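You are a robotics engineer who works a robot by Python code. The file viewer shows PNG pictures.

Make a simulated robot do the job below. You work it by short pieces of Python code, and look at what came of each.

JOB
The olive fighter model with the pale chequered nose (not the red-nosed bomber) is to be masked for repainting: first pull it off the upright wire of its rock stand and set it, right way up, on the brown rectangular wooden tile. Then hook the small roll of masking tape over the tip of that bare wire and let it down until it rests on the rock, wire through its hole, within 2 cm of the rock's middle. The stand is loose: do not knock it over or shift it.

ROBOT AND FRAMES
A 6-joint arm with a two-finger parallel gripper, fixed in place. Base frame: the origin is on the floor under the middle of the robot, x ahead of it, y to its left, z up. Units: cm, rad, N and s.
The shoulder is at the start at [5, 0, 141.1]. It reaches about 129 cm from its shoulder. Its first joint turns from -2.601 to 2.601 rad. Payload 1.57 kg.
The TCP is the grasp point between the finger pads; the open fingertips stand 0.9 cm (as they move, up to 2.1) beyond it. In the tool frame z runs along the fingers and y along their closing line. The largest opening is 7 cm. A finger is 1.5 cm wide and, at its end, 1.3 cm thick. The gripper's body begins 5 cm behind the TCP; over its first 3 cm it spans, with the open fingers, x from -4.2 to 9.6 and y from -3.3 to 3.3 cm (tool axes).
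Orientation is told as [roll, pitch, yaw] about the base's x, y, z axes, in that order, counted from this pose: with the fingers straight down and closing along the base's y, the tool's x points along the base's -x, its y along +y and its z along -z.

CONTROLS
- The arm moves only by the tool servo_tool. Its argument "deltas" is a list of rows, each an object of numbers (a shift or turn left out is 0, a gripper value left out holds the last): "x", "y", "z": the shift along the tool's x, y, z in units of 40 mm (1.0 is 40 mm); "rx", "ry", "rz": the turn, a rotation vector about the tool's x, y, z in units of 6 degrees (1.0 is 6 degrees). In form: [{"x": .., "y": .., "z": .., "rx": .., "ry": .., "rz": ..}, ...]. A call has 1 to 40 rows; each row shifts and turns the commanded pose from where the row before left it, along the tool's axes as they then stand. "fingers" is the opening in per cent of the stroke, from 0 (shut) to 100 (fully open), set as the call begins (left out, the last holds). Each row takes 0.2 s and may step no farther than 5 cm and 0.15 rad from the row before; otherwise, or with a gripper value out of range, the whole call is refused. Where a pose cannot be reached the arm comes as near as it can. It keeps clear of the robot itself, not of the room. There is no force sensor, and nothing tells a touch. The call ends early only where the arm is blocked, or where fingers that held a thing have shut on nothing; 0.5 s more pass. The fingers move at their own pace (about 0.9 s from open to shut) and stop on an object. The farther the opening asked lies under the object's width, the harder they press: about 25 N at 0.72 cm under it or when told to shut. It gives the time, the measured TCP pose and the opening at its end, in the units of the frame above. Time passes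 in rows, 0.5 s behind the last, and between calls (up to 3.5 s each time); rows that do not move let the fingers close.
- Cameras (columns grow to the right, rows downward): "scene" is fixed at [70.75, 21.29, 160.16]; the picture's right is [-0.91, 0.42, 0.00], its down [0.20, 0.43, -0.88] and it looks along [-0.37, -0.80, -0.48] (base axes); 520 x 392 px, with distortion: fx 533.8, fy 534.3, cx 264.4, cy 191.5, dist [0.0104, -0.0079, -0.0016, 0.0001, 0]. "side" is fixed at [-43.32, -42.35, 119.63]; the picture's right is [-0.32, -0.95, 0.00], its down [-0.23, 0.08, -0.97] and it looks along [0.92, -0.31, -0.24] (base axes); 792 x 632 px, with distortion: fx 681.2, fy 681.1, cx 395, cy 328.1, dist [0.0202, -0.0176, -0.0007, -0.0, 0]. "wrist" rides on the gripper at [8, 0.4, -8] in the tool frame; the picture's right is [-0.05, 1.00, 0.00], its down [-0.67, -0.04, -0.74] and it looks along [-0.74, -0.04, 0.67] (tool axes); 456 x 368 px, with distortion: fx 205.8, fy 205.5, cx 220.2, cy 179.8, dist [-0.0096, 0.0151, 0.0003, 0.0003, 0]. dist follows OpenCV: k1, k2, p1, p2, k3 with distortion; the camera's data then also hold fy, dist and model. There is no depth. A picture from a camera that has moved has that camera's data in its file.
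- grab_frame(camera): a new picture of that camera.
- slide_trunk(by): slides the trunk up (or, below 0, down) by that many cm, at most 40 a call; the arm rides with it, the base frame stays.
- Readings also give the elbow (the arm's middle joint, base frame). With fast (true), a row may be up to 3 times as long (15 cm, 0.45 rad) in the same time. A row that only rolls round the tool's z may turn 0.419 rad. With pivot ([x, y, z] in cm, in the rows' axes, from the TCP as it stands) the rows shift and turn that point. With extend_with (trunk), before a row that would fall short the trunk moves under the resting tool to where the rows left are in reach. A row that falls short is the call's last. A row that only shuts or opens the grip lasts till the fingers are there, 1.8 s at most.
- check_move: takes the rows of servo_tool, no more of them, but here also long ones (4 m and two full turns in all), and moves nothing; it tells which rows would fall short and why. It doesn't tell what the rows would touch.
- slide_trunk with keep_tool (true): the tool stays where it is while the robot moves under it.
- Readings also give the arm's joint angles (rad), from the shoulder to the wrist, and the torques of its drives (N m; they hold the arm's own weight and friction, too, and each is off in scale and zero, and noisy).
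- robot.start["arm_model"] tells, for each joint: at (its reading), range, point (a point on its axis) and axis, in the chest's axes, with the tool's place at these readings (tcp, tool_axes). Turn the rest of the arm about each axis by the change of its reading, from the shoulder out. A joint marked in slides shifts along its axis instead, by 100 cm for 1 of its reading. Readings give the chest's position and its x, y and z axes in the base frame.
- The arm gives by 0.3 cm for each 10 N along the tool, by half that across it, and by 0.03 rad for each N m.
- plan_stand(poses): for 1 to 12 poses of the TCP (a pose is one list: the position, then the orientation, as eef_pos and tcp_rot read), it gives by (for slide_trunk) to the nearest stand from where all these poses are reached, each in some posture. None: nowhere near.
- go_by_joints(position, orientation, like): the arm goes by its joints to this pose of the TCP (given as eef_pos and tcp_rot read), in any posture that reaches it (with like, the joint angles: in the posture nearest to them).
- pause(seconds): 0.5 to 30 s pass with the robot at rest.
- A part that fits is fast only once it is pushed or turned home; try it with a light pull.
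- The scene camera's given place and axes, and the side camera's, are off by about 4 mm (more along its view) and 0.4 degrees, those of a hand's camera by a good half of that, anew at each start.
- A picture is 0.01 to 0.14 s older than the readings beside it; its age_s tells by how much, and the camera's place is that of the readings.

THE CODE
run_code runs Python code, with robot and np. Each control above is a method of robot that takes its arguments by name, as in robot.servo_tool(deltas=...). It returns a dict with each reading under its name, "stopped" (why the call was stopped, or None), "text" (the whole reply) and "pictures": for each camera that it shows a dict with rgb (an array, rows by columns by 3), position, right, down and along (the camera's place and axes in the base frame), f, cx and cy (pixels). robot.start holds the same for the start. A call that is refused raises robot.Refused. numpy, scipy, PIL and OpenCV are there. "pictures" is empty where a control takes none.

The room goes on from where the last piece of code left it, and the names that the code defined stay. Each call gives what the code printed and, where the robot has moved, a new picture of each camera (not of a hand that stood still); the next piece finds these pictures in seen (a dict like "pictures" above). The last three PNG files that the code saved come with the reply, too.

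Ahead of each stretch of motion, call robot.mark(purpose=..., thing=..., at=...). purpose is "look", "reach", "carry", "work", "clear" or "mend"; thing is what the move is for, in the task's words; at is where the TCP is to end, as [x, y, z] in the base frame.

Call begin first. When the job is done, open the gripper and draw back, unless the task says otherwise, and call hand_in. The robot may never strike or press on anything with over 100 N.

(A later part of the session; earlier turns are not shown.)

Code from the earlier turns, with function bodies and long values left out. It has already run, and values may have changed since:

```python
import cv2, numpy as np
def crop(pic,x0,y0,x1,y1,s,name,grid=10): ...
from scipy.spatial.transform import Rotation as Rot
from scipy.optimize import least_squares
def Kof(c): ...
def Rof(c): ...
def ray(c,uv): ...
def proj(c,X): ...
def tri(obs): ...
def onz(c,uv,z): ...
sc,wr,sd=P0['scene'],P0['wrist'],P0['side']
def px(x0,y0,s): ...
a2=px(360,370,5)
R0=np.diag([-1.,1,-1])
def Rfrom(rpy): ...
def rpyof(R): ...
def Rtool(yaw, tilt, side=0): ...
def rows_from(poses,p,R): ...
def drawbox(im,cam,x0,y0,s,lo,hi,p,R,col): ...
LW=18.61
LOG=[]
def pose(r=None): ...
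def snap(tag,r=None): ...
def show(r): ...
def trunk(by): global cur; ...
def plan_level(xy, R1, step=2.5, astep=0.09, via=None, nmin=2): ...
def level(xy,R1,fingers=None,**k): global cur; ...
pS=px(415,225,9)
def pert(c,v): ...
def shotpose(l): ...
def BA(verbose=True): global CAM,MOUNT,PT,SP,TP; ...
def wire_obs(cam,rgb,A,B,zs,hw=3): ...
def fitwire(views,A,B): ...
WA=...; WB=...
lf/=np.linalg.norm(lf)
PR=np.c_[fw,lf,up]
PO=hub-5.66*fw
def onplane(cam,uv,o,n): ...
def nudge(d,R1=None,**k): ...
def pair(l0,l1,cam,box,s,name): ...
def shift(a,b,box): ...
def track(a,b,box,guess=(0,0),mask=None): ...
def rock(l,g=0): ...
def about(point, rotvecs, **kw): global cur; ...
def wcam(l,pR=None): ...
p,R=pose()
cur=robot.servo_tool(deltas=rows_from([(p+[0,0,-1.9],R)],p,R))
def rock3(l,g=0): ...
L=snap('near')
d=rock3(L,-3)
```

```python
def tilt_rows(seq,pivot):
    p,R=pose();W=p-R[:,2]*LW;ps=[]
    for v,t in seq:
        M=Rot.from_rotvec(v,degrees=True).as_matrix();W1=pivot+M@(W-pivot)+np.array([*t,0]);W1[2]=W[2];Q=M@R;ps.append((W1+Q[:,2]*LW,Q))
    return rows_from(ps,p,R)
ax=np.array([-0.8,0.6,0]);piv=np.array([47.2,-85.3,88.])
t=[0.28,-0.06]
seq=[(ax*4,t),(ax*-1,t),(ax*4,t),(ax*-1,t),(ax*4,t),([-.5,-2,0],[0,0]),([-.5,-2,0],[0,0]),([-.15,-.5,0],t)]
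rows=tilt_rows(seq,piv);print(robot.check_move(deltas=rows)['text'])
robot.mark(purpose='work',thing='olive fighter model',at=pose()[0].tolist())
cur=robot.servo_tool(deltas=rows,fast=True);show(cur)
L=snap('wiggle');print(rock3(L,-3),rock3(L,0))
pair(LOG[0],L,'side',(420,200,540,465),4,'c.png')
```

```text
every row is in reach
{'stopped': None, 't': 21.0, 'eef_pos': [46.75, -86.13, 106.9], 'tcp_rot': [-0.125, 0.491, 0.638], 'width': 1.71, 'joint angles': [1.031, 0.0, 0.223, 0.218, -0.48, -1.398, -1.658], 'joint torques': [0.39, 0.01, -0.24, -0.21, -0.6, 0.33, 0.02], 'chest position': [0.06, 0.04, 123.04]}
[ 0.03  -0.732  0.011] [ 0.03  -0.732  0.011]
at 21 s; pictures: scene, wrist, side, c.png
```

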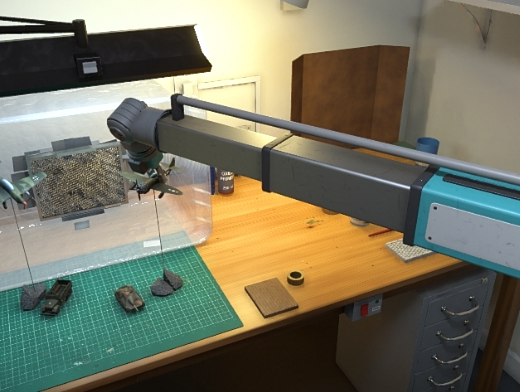

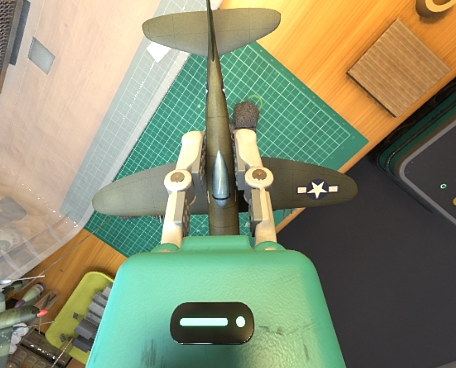

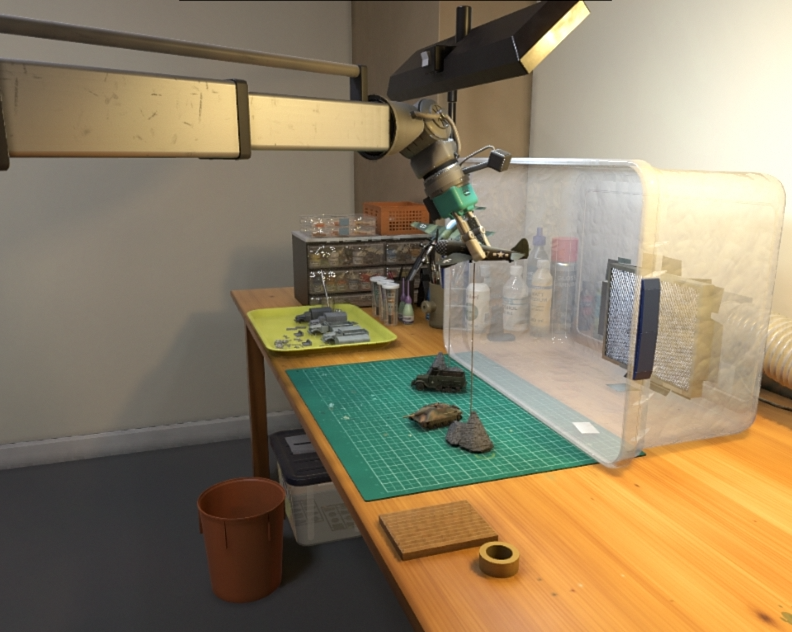

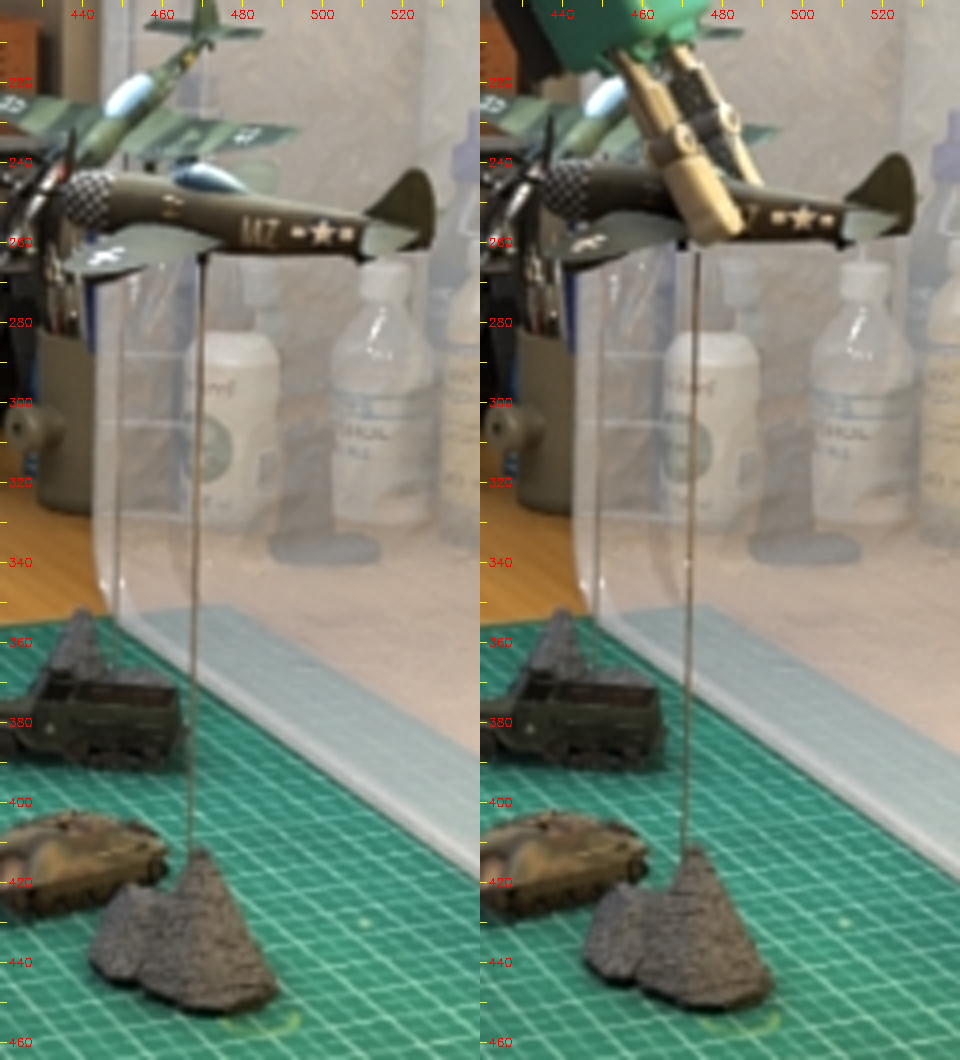

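```python
ln=[l for l in LOG if l['tag']=='near'][0];pn,Rn=shotpose(ln)
Mn=Rot.from_rotvec([0.16,0.49,0.3],degrees=True).as_matrix()
PRt=Rn.T@Mn@PR; POt=Rn.T@(PO+[-0.08,-0.02,0.62]-pn)
print(POt,Rot.from_matrix((PRt.T@R0.T)).as_euler('ZYX',degrees=True))
def plane_to_tool(o,yaw,pitch):
    Q=Rot.from_euler('ZY',[yaw,-pitch],degrees=True).as_matrix()@PRt.T;return np.array(o)-Q@POt,Q
Gp,Rp=plane_to_tool([25.05,-70.0,78],80,6)
print(Gp,Gp-Rp[:,2]*LW)
robot.mark(purpose='carry',thing='olive fighter model',at=Gp.tolist())
trunk(2.4)
rows,ps=plan_level(Gp[:2],Rp,step=3)
print(robot.check_move(deltas=rows)['text']);print(np.array([q-Q[:,2]*LW for q,Q in ps])[:6])
level(Gp[:2],Rp,step=3)
trunk(Gp[2]+2.5-pose()[0][2])
L=snap('overtile')
crop(L['side'],350,420,540,590,6,'a.png')
crop(L['scene'],215,235,325,330,9,'b.png')
crop(L['wrist'],60,0,400,260,3,'c.png')
```

```text
[-1.458  0.13   0.166] [-0.522 32.124 -0.598]
[ 24.952 -71.238  78.792] [ 26.273 -63.15   95.5  ]
{'stopped': None, 't': 21.8, 'eef_pos': [46.8, -86.23, 109.29], 'tcp_rot': [-0.124, 0.49, 0.638], 'width': 1.71, 'joint angles': [1.031, 0.0, 0.223, 0.218, -0.476, -1.398, -1.66], 'joint torques': [0.1, 0.01, -0.47, -0.42, -0.71, 0.25, 0.03], 'chest position': [0.0, 0.05, 125.51]}
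every row is in reach
[[ 52.411 -79.205 125.584]
 [ 51.314 -78.531 125.584]
 [ 49.627 -77.495 125.584]
 [ 47.469 -76.169 125.584]
 [ 44.956 -74.626 125.584]
 [ 42.208 -72.938 125.584]]
{'stopped': None, 't': 24.6, 'eef_pos': [24.92, -70.89, 108.9], 'tcp_rot': [-0.007, 0.46, 1.389], 'width': 1.71, 'joint angles': [1.243, 0.0, 0.094, 0.089, -0.232, -1.169, -2.585], 'joint torques': [0.32, -0.01, -0.37, -0.19, -0.23, 0.6, -0.02], 'chest position': [-0.01, -0.0, 125.47]}
12 rows; aim [ 24.952 -71.238 108.876] [-0.009  0.456  1.388]
{'stopped': None, 't': 28.1, 'eef_pos': [24.92, -70.92, 81.29], 'tcp_rot': [-0.007, 0.46, 1.387], 'width': 1.71, 'joint angles': [1.243, 0.0, 0.094, 0.089, -0.232, -1.169, -2.583], 'joint torques': [-0.06, 0.02, 0.16, 0.13, -0.3, 0.52, 0.01], 'chest position': [0.04, -0.07, 97.85]}
at 28 s; pictures: scene, wrist, side, a.png, b.png, c.png
```

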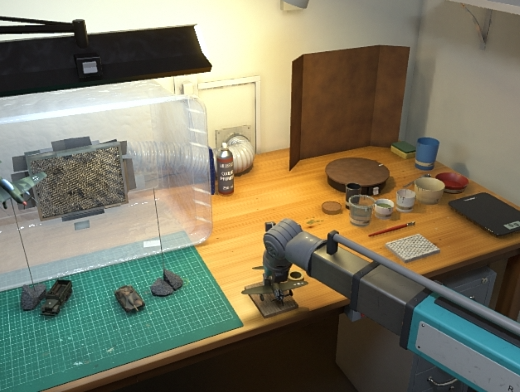

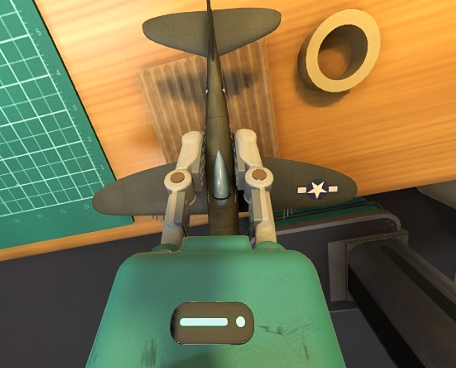

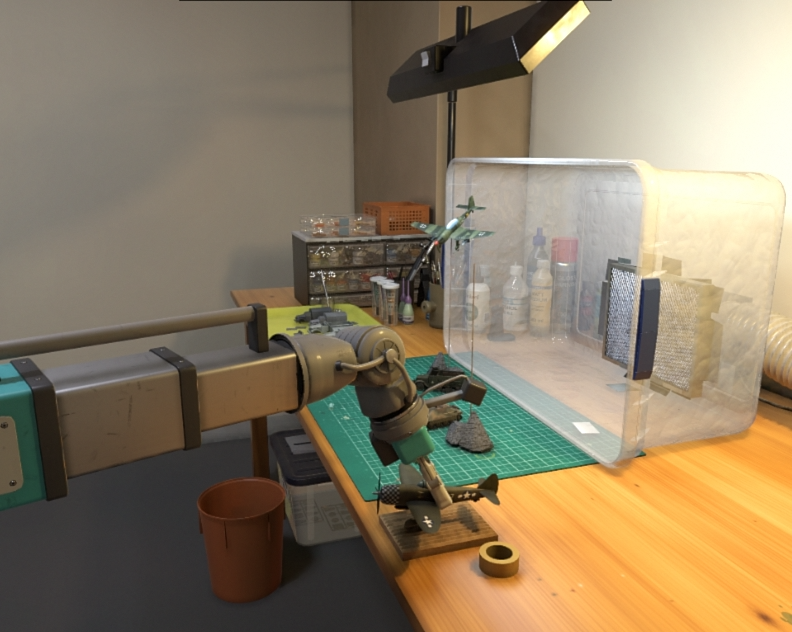

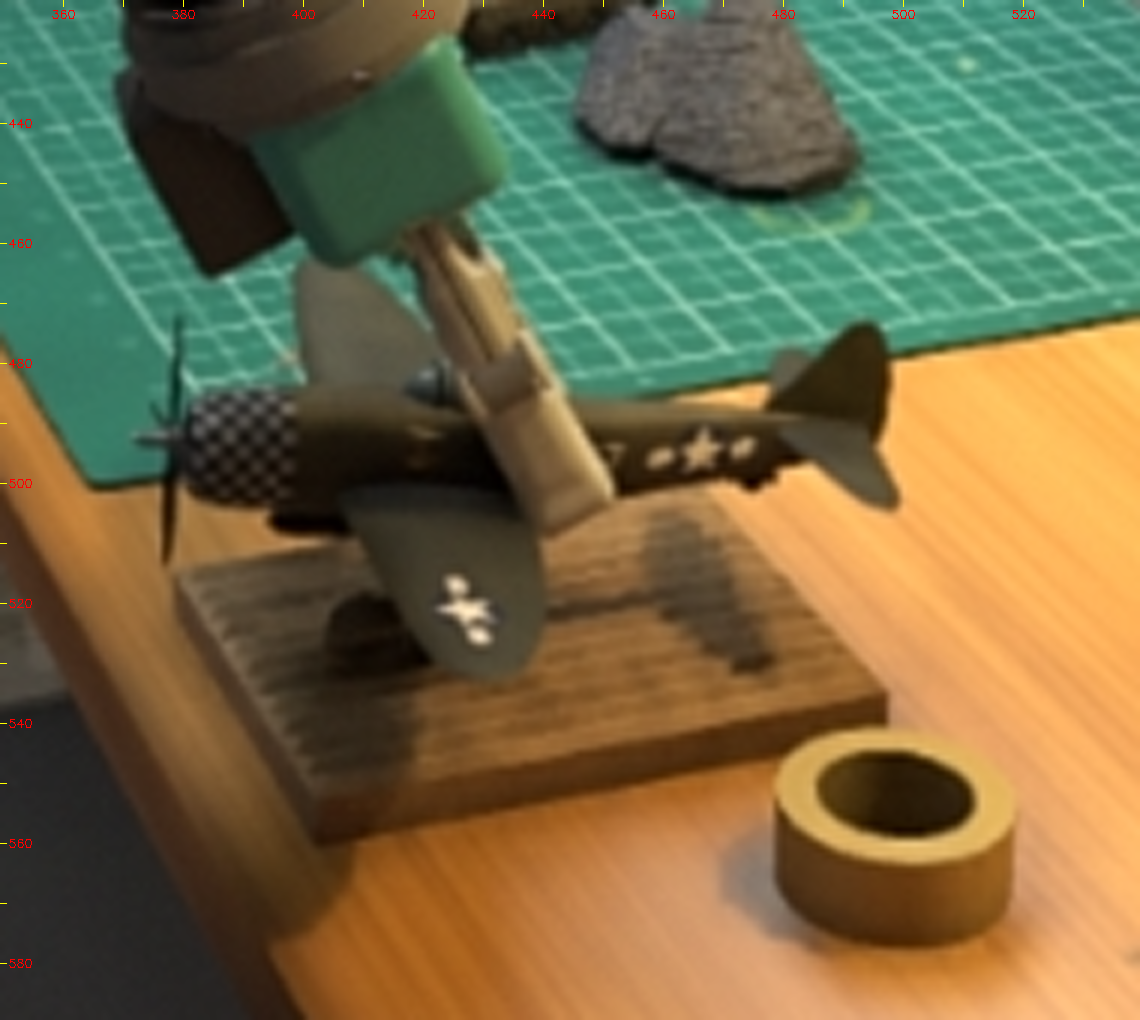

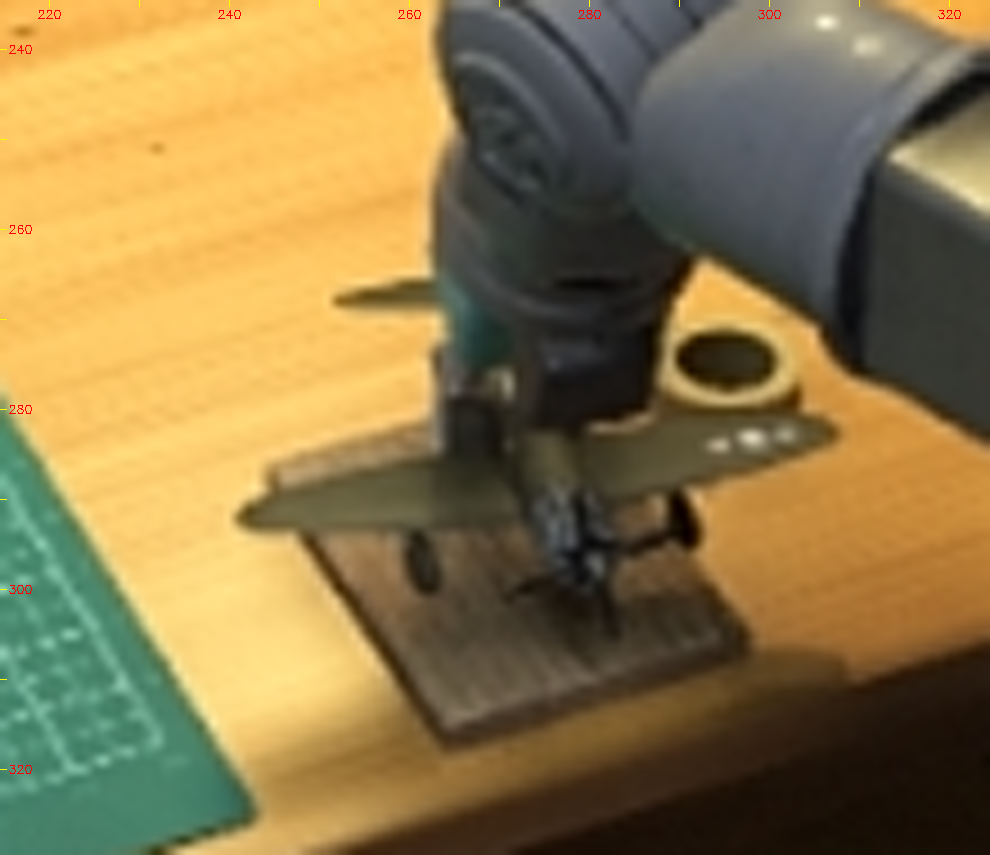

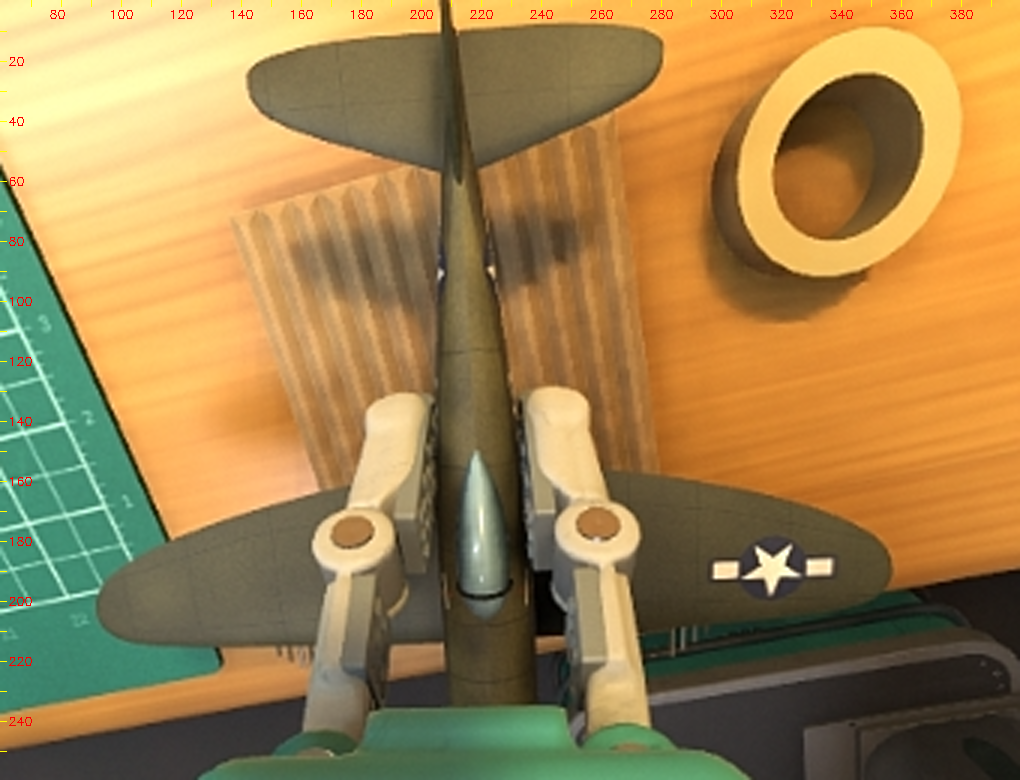

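```python
oS=px(350,420,6);oC=px(215,235,9);oW=px(60,0,3)
iT=len(LOG)-1
p,R=shotpose(L);PO2=p+R@POt;PR2=R@PRt
print(PO2,Rot.from_matrix(PR2).as_euler('ZYX',degrees=True))
for k,v in {'propbot':[('side',oS(166,565)),('scene',oC(616,640))],'spinner':[('side',oS(133,439)),('scene',oC(588,565))],'wstar':[('side',oS(467,609)),('scene',oC(752,438))]}.items():
    X,e=tri([(CAM[a],uv) for a,uv in v]);print(k,X,e,PR2.T@(X-PO2))
for k in ('wstar','propbot'): print(k,PR.T@(PT[k]-PO-[0,0,.07]))
for k,uv in {'tailwheel':(757,490),'tank bottom':(310,535),'tank nose':(268,520),'belly':(640,493),'cowl bottom':(240,506)}.items():
    X=onplane(CAM['side'],oS(*uv),PO2,PR2[:,1]);print(k,X,PR2.T@(X-PO2))
print('bomb nose',PR.T@(np.array([47.89,-80.595,103.364])-PO))
for k,uv,lat in [('bomb bottom',(255,410),3.35),('tank rear',(340,388),0),('collar',(499,370),0),('tailwheel',(858,368),0)]:
    X=onplane(CAM['side'],pS(*uv),PO+lat*lf,lf);Y=PR.T@(X-PO-[0,0,.07]);print(k,Y,PO2+PR2@Y)
print('finger corner',p+R@[-.75,0,2.1])
print([PT['tile%d'%i] for i in (1,2,3,4)])
wc=wcam(L);print(onz(wc,oW(230,219),76.0),onz(wc,oW(613,112),76.0))
```

```text
[ 25.057 -69.671  80.511] [79.754 -5.699  0.18 ]
propbot [ 25.686 -63.801  78.637] [array([-0.1,  0.2]), array([-0. , -0.1])] [ 5.673  0.418 -2.45 ]
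spinner [ 26.505 -63.576  81.221] [array([ 1.3, -1.7]), array([0.5, 1. ])] [ 6.294 -0.34   0.086]
wstar [ 19.63  -67.746  80.288] [array([ 0. , -0.1]), array([ 0., -0.])] [ 0.902  5.682 -0.332]
wstar [ 0.936  5.833 -0.381]
propbot [ 5.647  0.464 -2.446]
tailwheel [ 23.958 -75.742  79.081] [-6.281  0.    -0.81 ]
tank bottom [ 25.574 -66.778  78.839] [ 2.758  0.    -1.955]
tank nose [ 25.725 -65.95   79.236] [ 3.635 -0.    -1.644]
belly [ 24.387 -73.365  79.21 ] [-3.865  0.    -0.922]
cowl bottom [ 25.825 -65.401  79.586] [ 4.225  0.    -1.351]
bomb nose [ 3.03   3.588 -2.06 ]
bomb bottom [ 2.654  3.357 -2.244] [ 22.256 -66.255  78.552]
tank rear [ 2.758  0.007 -2.716] [ 25.578 -66.702  78.082]
collar [-0.13   0.007 -1.98 ] [ 25.056 -69.602  78.528]
tailwheel [-6.362  0.007 -1.032] [ 23.939 -75.798  78.852]
finger corner [ 24.921 -71.165  79.095]
[array([ 29.786, -65.287,  75.894]), array([ 29.744, -77.208,  76.019]), array([ 20.844, -77.17 ,  76.015]), array([ 20.888, -65.291,  76.033])]
[ 29.679 -77.079  76.   ] [ 20.712 -77.1    76.   ]
at 28 s; pictures: none, as the robot has not moved
```

```python
Gp,Rp=plane_to_tool([25.05,-70.0,78.1],80,9.5)
robot.mark(purpose='carry',thing='olive fighter model',at=Gp.tolist())
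level(Gp[:2],Rp,nmin=3)
zW=np.mean([cur['elbow'][2],cur['chest position'][2]+.02,(pose()[0]-pose()[1][:,2]*LW)[2],141.17-90.6-cur['trunk travel left (down, up)'][0]])
trunk((Gp-Rp[:,2]*LW)[2]-zW)
L=snap('set')
p,R=shotpose(L);print(p+R@POt)
crop(L['side'],350,440,540,590,6,'a.png')
crop(L['scene'],215,235,325,330,9,'b.png')
pair(LOG[iT],L,'wrist',(80,0,370,250),2,'c.png')
```

```text
{'stopped': None, 't': 28.9, 'eef_pos': [24.94, -71.32, 80.69], 'tcp_rot': [-0.011, 0.397, 1.384], 'width': 1.71, 'joint angles': [1.253, 0.0, 0.101, 0.096, -0.19, -1.22, -2.606], 'joint torques': [-0.05, 0.01, -0.27, -0.53, -0.2, 0.42, -0.01], 'chest position': [0.04, -0.07, 97.87]}
3 rows; aim [ 24.944 -71.283  80.788] [-0.009  0.395  1.388]
{'stopped': None, 't': 29.7, 'eef_pos': [24.94, -71.29, 78.78], 'tcp_rot': [-0.012, 0.401, 1.383], 'width': 1.71, 'joint angles': [1.253, 0.0, 0.101, 0.096, -0.19, -1.216, -2.606], 'joint torques': [-0.51, 0.0, -1.68, -1.58, 0.41, -0.72, -0.01], 'chest position': [0.01, 0.05, 95.84]}
[ 25.047 -69.995  78.201]
at 30 s; pictures: scene, wrist, side, a.png, b.png, c.png
```

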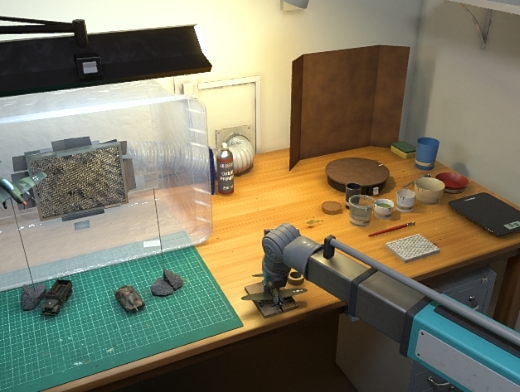

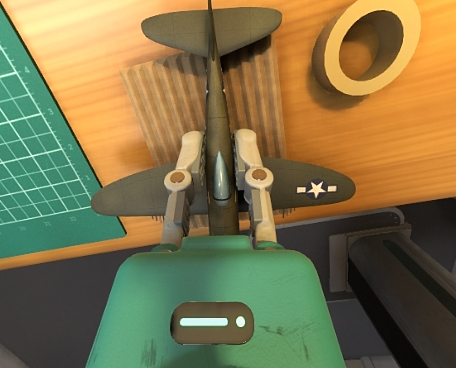

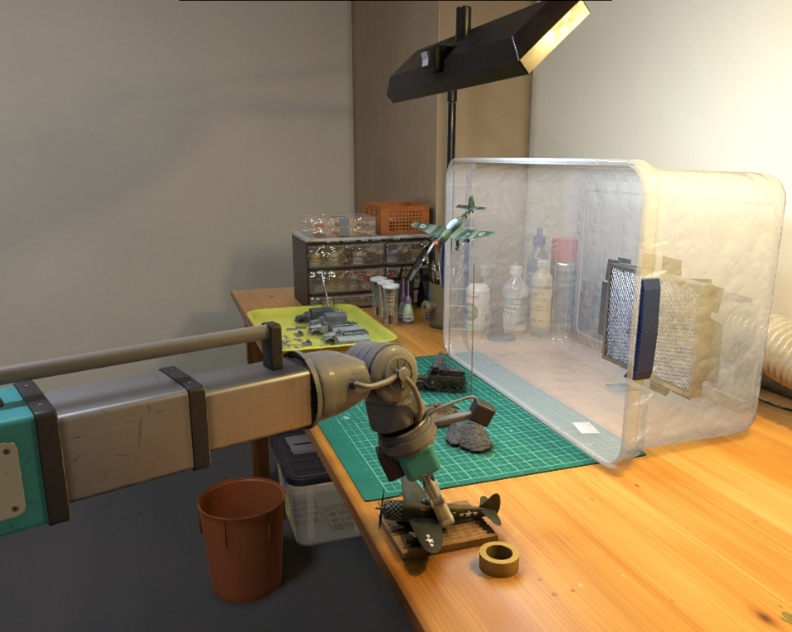

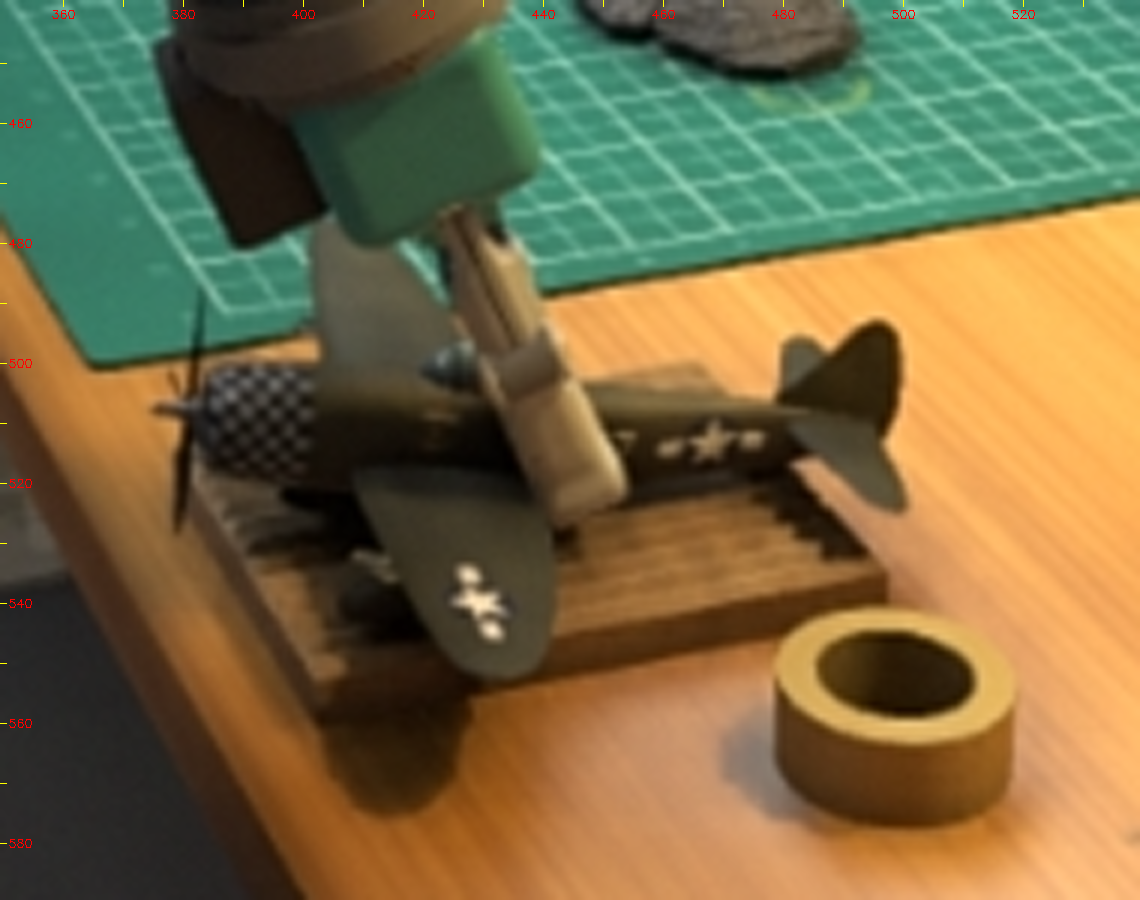

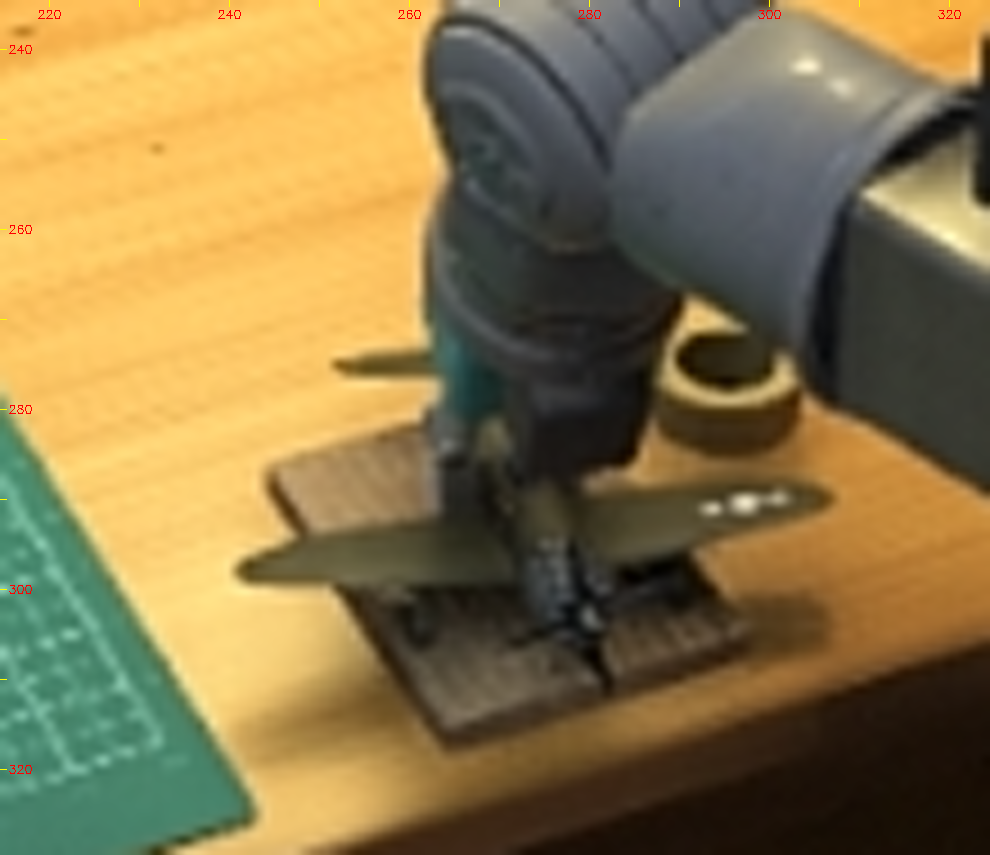

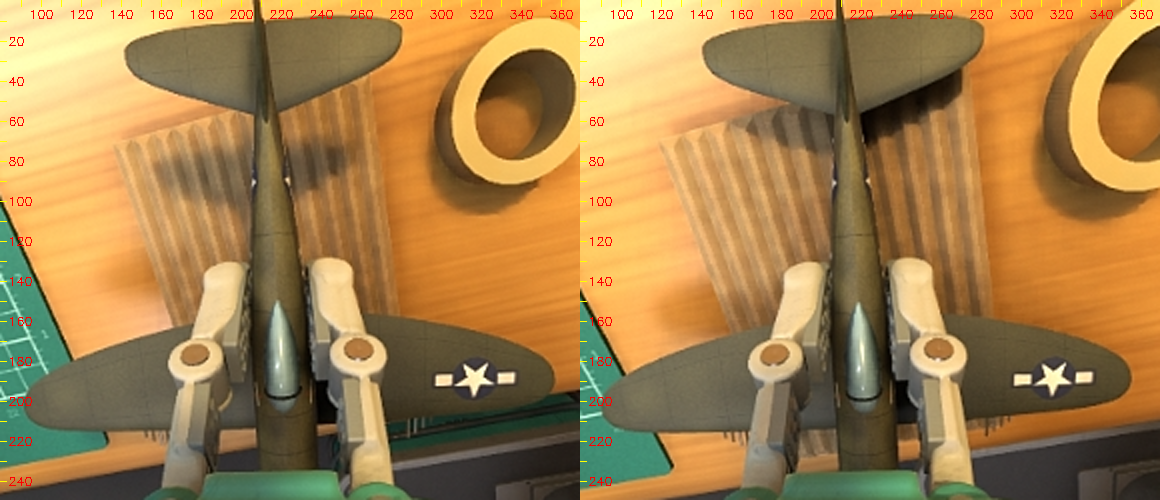

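```python
robot.mark(purpose='clear',thing='olive fighter model',at=(pose()[0]+[0,0,6]).tolist())
cur=robot.servo_tool(deltas=[{}],fingers=50);show(cur)
trunk(6)
L=snap('released')
crop(L['side'],350,440,540,590,6,'a.png')
# tape fit
wc=wcam(LOG[iT])
def circ(P):
    s=least_squares(lambda x:np.linalg.norm(P[:,:2]-x[:2],axis=1)-x[2],[*P[:,:2].mean(0),2]);return s.x,np.abs(s.fun).max()
print(circ(np.array([onz(wc,oW(*u),76.87) for u in [(873,27),(961,115),(830,276),(737,190),(925,217),(780,80)]])))
print(circ(np.array([onz(wc,oW(*u),76.87) for u in [(865,73),(923,135),(835,240),(774,180),(900,200),(800,107)]])))
print(PT['tape'], onplane(CAM['side'],a2(705,1037),PT['tape']+[-1.88,1.03,0],np.array([-.877,.48,0])))
def Rlow(az,tilt): return Rot.from_euler('ZY',[az-180,-tilt],degrees=True).as_matrix()@R0
Rt=Rlow(170,42);print(Rt)
TC=np.array([16.42,-75.0,76.45]);Gt=TC-Rt[:,2]*1.0
print(Gt,[ (Gt+Rt@v) for v in ([.75,0,1.87],[10.5,0,-8.6],[9.6,0,-7.2])])
rows,ps=plan_level(Gt[:2],Rt,step=3,astep=.14);print(len(rows),robot.check_move(deltas=rows)['text'])
print(np.array([[*(q+Q@[0,0,2]),*(q+Q@[10,0,-8])] for q,Q in ps]))
```

```text
{'stopped': None, 't': 30.4, 'eef_pos': [24.76, -71.39, 78.8], 'tcp_rot': [-0.013, 0.399, 1.384], 'width': 3.52, 'joint angles': [1.253, 0.0, 0.099, 0.094, -0.19, -1.216, -2.606], 'joint torques': [0.3, -0.01, 0.16, -0.1, -0.22, 0.43, -0.01], 'chest position': [-0.02, 0.08, 95.99]}
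{'stopped': None, 't': 31.7, 'eef_pos': [24.85, -71.35, 84.76], 'tcp_rot': [-0.013, 0.399, 1.384], 'width': 3.52, 'joint angles': [1.253, 0.0, 0.099, 0.094, -0.19, -1.216, -2.606], 'joint torques': [0.22, -0.01, 0.0, 0.03, -0.27, 0.57, 0.03], 'chest position': [0.08, -0.02, 101.95]}
(array([ 16.333, -74.95 ,   2.181]), np.float64(0.04567242194001642))
(array([ 16.316, -74.96 ,   1.472]), np.float64(0.014005757357327342))
[ 16.431 -75.019  76.897] [ 14.401 -74.263  75.211]
[[-0.732  0.174  0.659]
 [ 0.129  0.985 -0.116]
 [-0.669 -0.    -0.743]]
[ 15.761 -74.884  77.193] [array([ 16.444, -75.004,  75.302]), array([  2.409, -72.53 ,  76.558]), array([  3.991, -72.808,  76.12 ])]
18 every row is in reach
[[ 24.731 -72.118  82.917  23.614 -77.331  96.016]
 [ 24.385 -71.949  82.749  22.75  -77.35   95.716]
 [ 23.922 -71.716  82.531  21.546 -77.351  95.282]
 [ 23.386 -71.441  82.294  20.073 -77.309  94.728]
 [ 22.819 -71.149  82.073  18.409 -77.203  94.069]
 [ 22.256 -70.87   81.901  16.63  -77.016  93.328]
 [ 21.723 -70.637  81.807  14.812 -76.74   92.53 ]
 [ 21.234 -70.483  81.816  13.025 -76.38   91.707]
 [ 20.791 -70.437  81.944  11.327 -75.948  90.893]
 [ 20.386 -70.523  82.196   9.766 -75.466  90.121]
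 [ 20.004 -70.752  82.567   8.373 -74.963  89.421]
 [ 19.631 -71.122  83.039   7.163 -74.468  88.815]
 [ 19.251 -71.621  83.587   6.14  -74.008  88.32 ]
 [ 18.858 -72.218  84.18    5.295 -73.607  87.939]
 [ 18.453 -72.875  84.781   4.614 -73.278  87.667]
 [ 18.047 -73.545  85.355   4.077 -73.026  87.491]
 [ 17.663 -74.176  85.868   3.666 -72.847  87.391]
 [ 17.33  -74.717  86.289   3.368 -72.731  87.345]
 [ 17.079 -75.116  86.591   3.171 -72.664  87.331]]
at 32 s; pictures: scene, wrist, side, a.png
```

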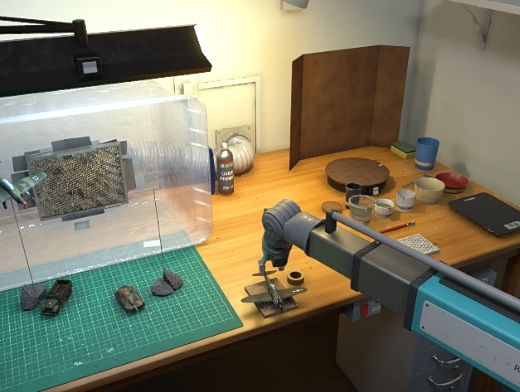

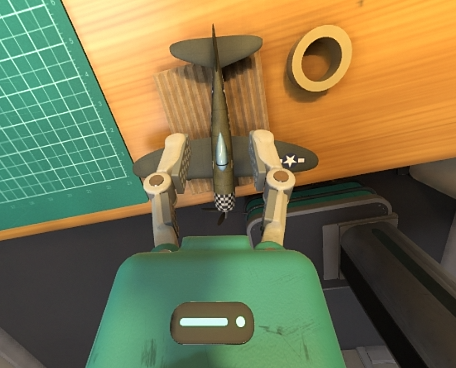

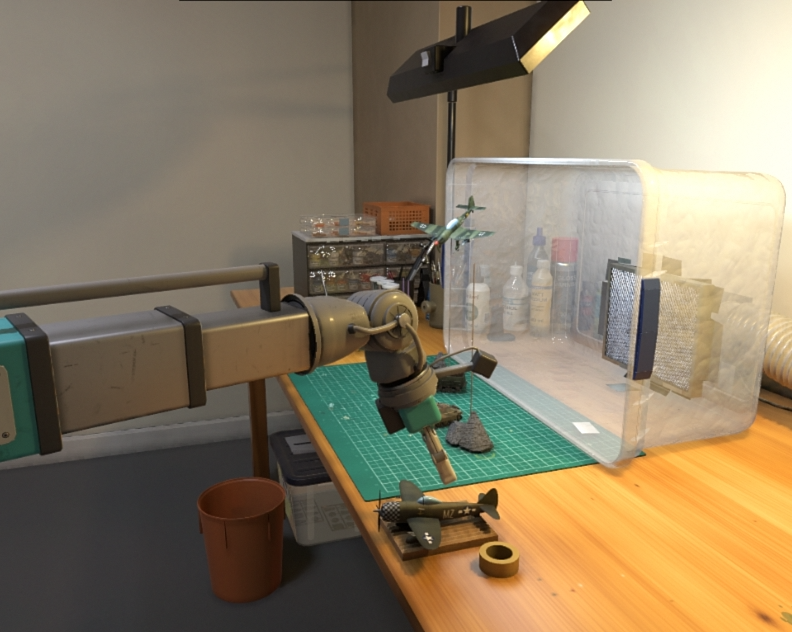

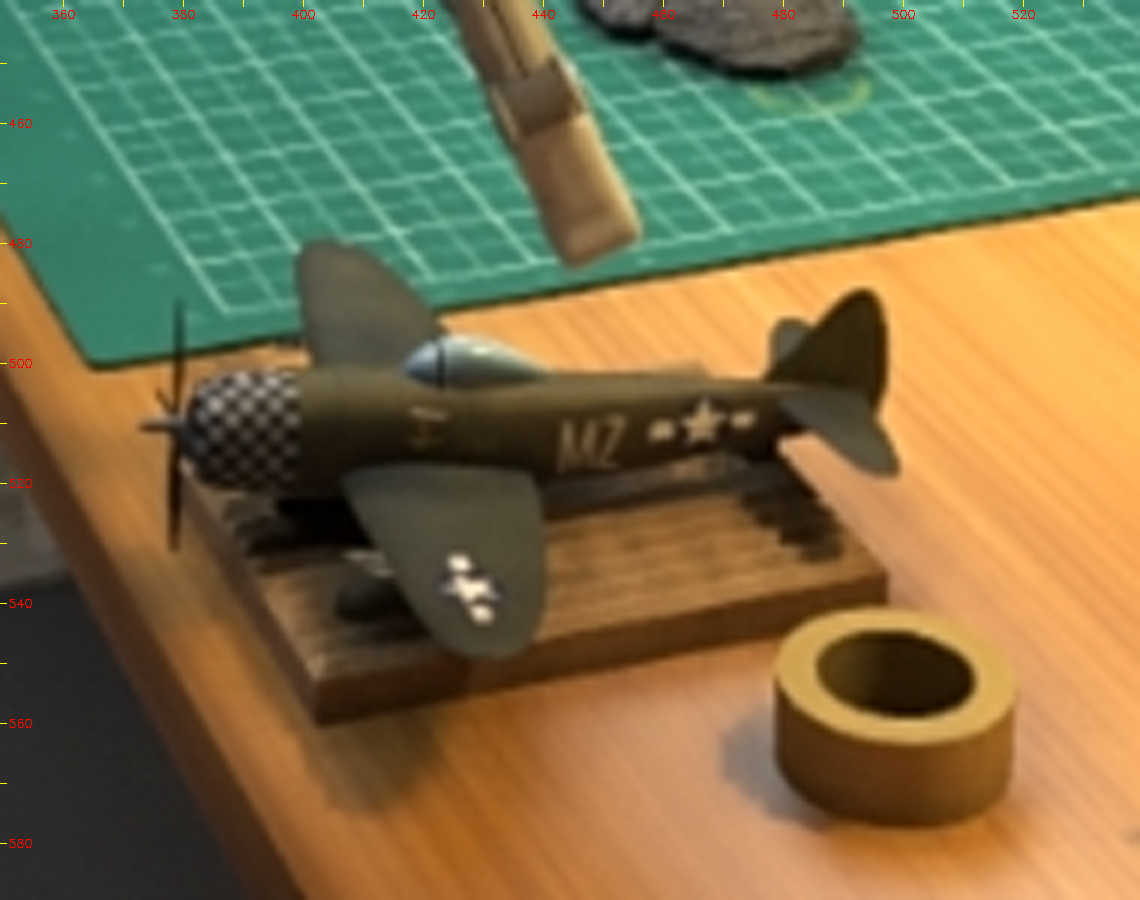

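```python
WA2,WB2=fitwire([(CAM['side'],L['side']['rgb'],np.r_[np.arange(82,86,1),np.arange(92,103.5,1)]),(CAM['scene'],L['scene']['rgb'],np.arange(82,103,1))],WA+[0,-.55,0],WB+[0,-.55,0])
crop(L['side'],455,245,495,285,12,'c.png',grid=5)
TC=np.array([16.38,-74.98,76.59]);Gt=TC-Rt[:,2]*1.0
def zwrist(): return 141.17-90.6-cur['trunk travel left (down, up)'][0]
print([round((shotpose(l)[0]-shotpose(l)[1][:,2]*LW)[2]+l['r']['trunk travel left (down, up)'][0]+90.6,2) for l in LOG])
robot.mark(purpose='reach',thing='roll of masking tape',at=Gt.tolist())
level(Gt[:2],Rt,step=3,astep=.14,fingers=86)
trunk((Gt-Rt[:,2]*LW)[2]+2.6-zwrist())
L=snap('overtape');print(shotpose(L)[0],Gt)
crop(L['side'],400,450,600,620,5,'a.png')
crop(L['scene'],235,215,375,325,7,'b.png')
```

```text
[ 47.398 -85.98   80.   ] [ 47.865 -86.016 104.   ] 0.01326256325212544
[np.float64(141.15), np.float64(141.12), np.float64(141.16), np.float64(141.19), np.float64(141.07), np.float64(141.15), np.float64(141.15), np.float64(141.12), np.float64(141.18), np.float64(141.21), np.float64(141.19), np.float64(141.25), np.float64(141.24), np.float64(141.17), np.float64(141.29), np.float64(141.16), np.float64(141.17), np.float64(141.15), np.float64(141.08)]
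{'stopped': None, 't': 35.6, 'eef_pos': [15.72, -74.75, 88.03], 'tcp_rot': [0.004, -0.728, -0.172], 'width': 6.01, 'joint angles': [1.59, 0.0, 0.126, 0.122, 0.723, -1.475, -1.456], 'joint torques': [-0.01, -0.02, -0.45, -0.44, 0.88, 0.04, -0.03], 'chest position': [0.08, -0.03, 101.91]}
18 rows; aim [ 15.721 -74.864  88.077] [ 0.    -0.733 -0.175]
{'stopped': None, 't': 37.1, 'eef_pos': [15.81, -74.92, 79.71], 'tcp_rot': [0.003, -0.725, -0.173], 'width': 6.01, 'joint angles': [1.59, 0.0, 0.126, 0.12, 0.721, -1.475, -1.457], 'joint torques': [0.07, 0.0, 0.02, -0.01, 0.77, 0.09, 0.03], 'chest position': [-0.03, 0.09, 93.65]}
[ 15.842 -74.805  79.816] [ 15.721 -74.864  77.333]
at 37 s; pictures: scene, wrist, side, c.png, a.png, b.png
```

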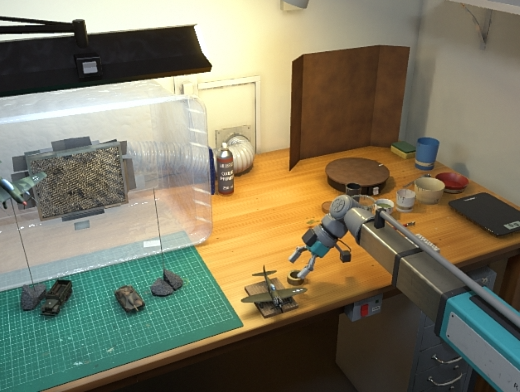

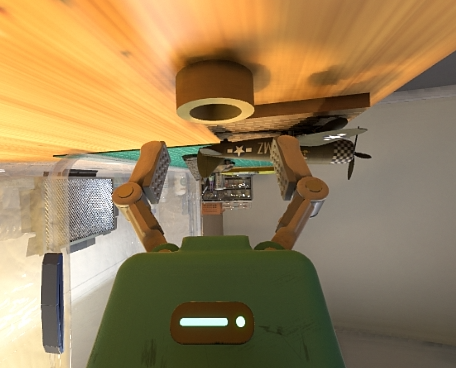

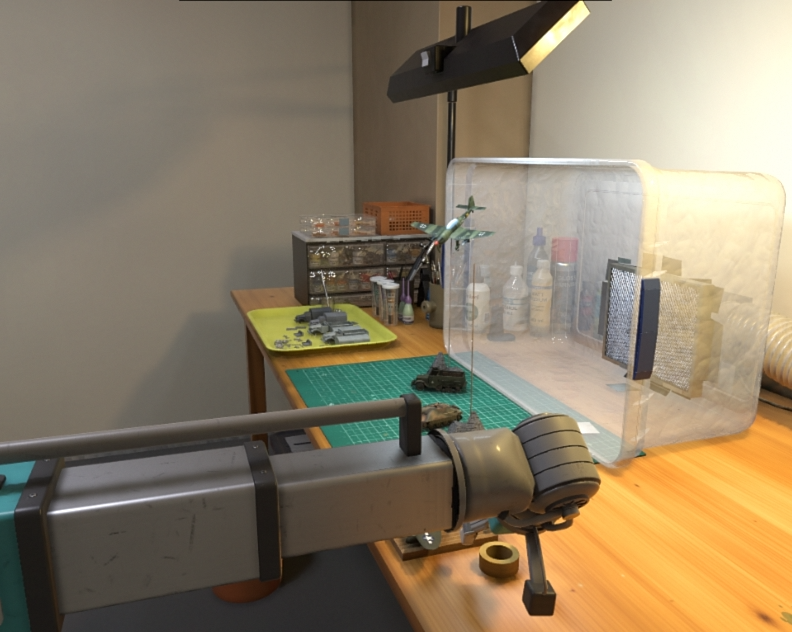

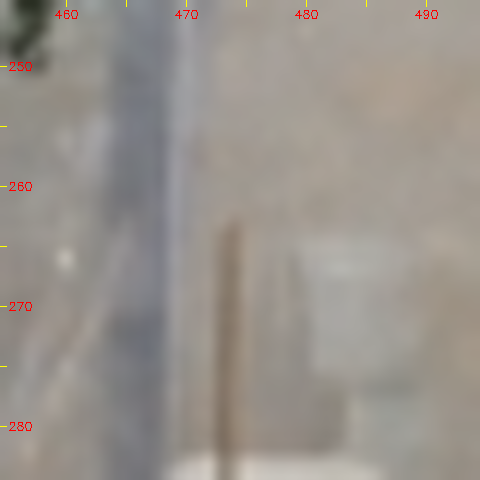

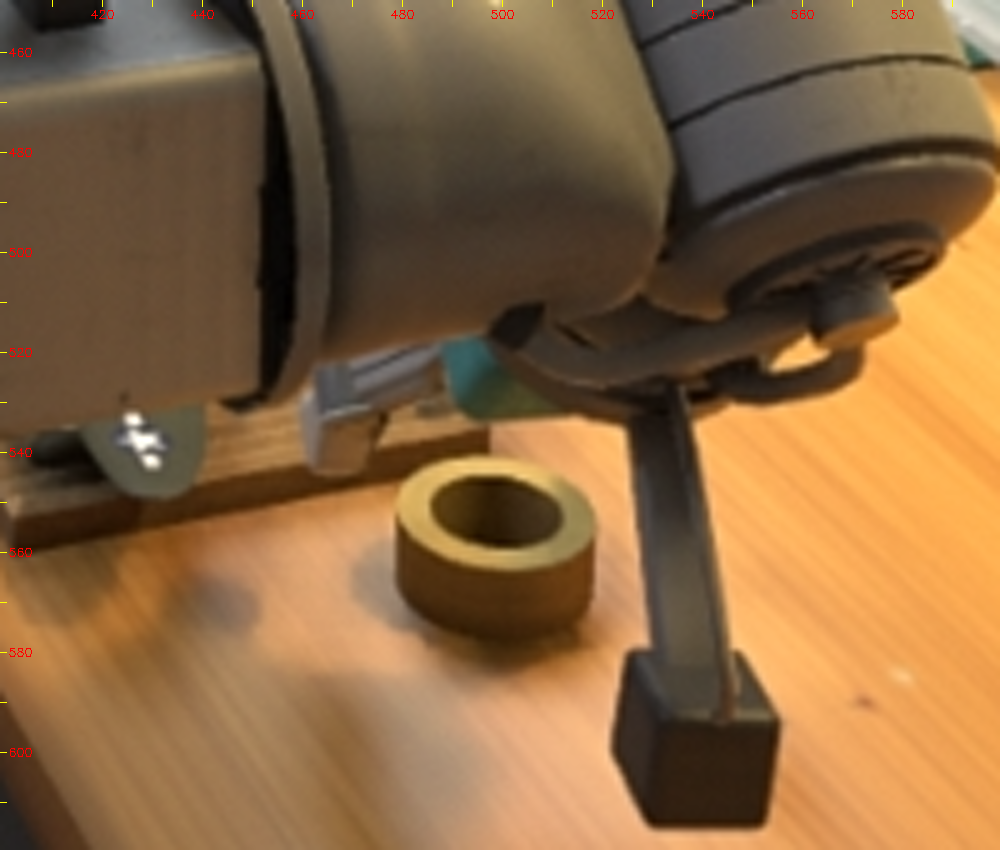

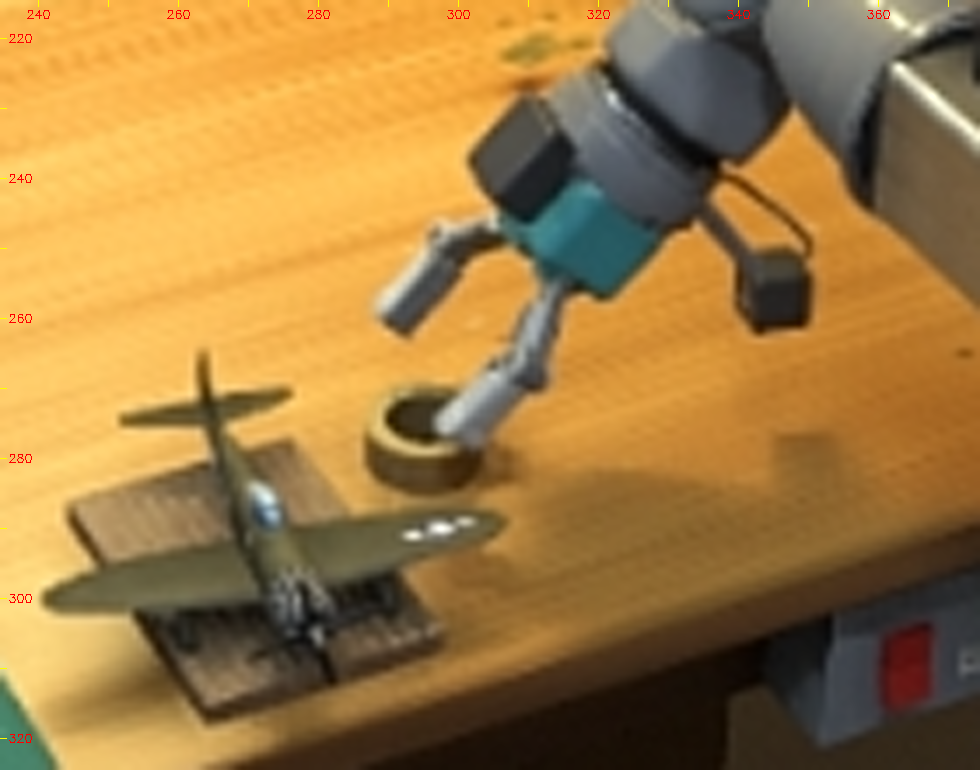

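```python
trunk(-2.42)
cur=robot.servo_tool(deltas=[{}],fingers=56);show(cur)
L=snap('tapegrip');iG=len(LOG)-1;print(shotpose(L)[0])
crop(L['wrist'],120,70,340,230,5,'a.png')
crop(L['scene'],235,215,375,325,7,'b.png')
```

```text
{'stopped': None, 't': 38.0, 'eef_pos': [15.85, -74.76, 77.29], 'tcp_rot': [0.003, -0.725, -0.173], 'width': 6.01, 'joint angles': [1.59, 0.0, 0.126, 0.12, 0.721, -1.475, -1.457], 'joint torques': [-0.31, 0.0, 0.02, -0.05, 0.77, 0.1, 0.03], 'chest position': [-0.09, -0.01, 91.32]}
{'stopped': None, 't': 39.2, 'eef_pos': [15.85, -74.76, 77.3], 'tcp_rot': [0.003, -0.725, -0.173], 'width': 4.36, 'joint angles': [1.59, 0.0, 0.126, 0.12, 0.721, -1.475, -1.457], 'joint torques': [0.09, 0.03, -0.35, -0.48, 0.75, 0.05, 0.02], 'chest position': [-0.09, 0.0, 91.32]}
[ 15.896 -74.683  77.357]
at 39 s; pictures: scene, wrist, side, a.png, b.png
```

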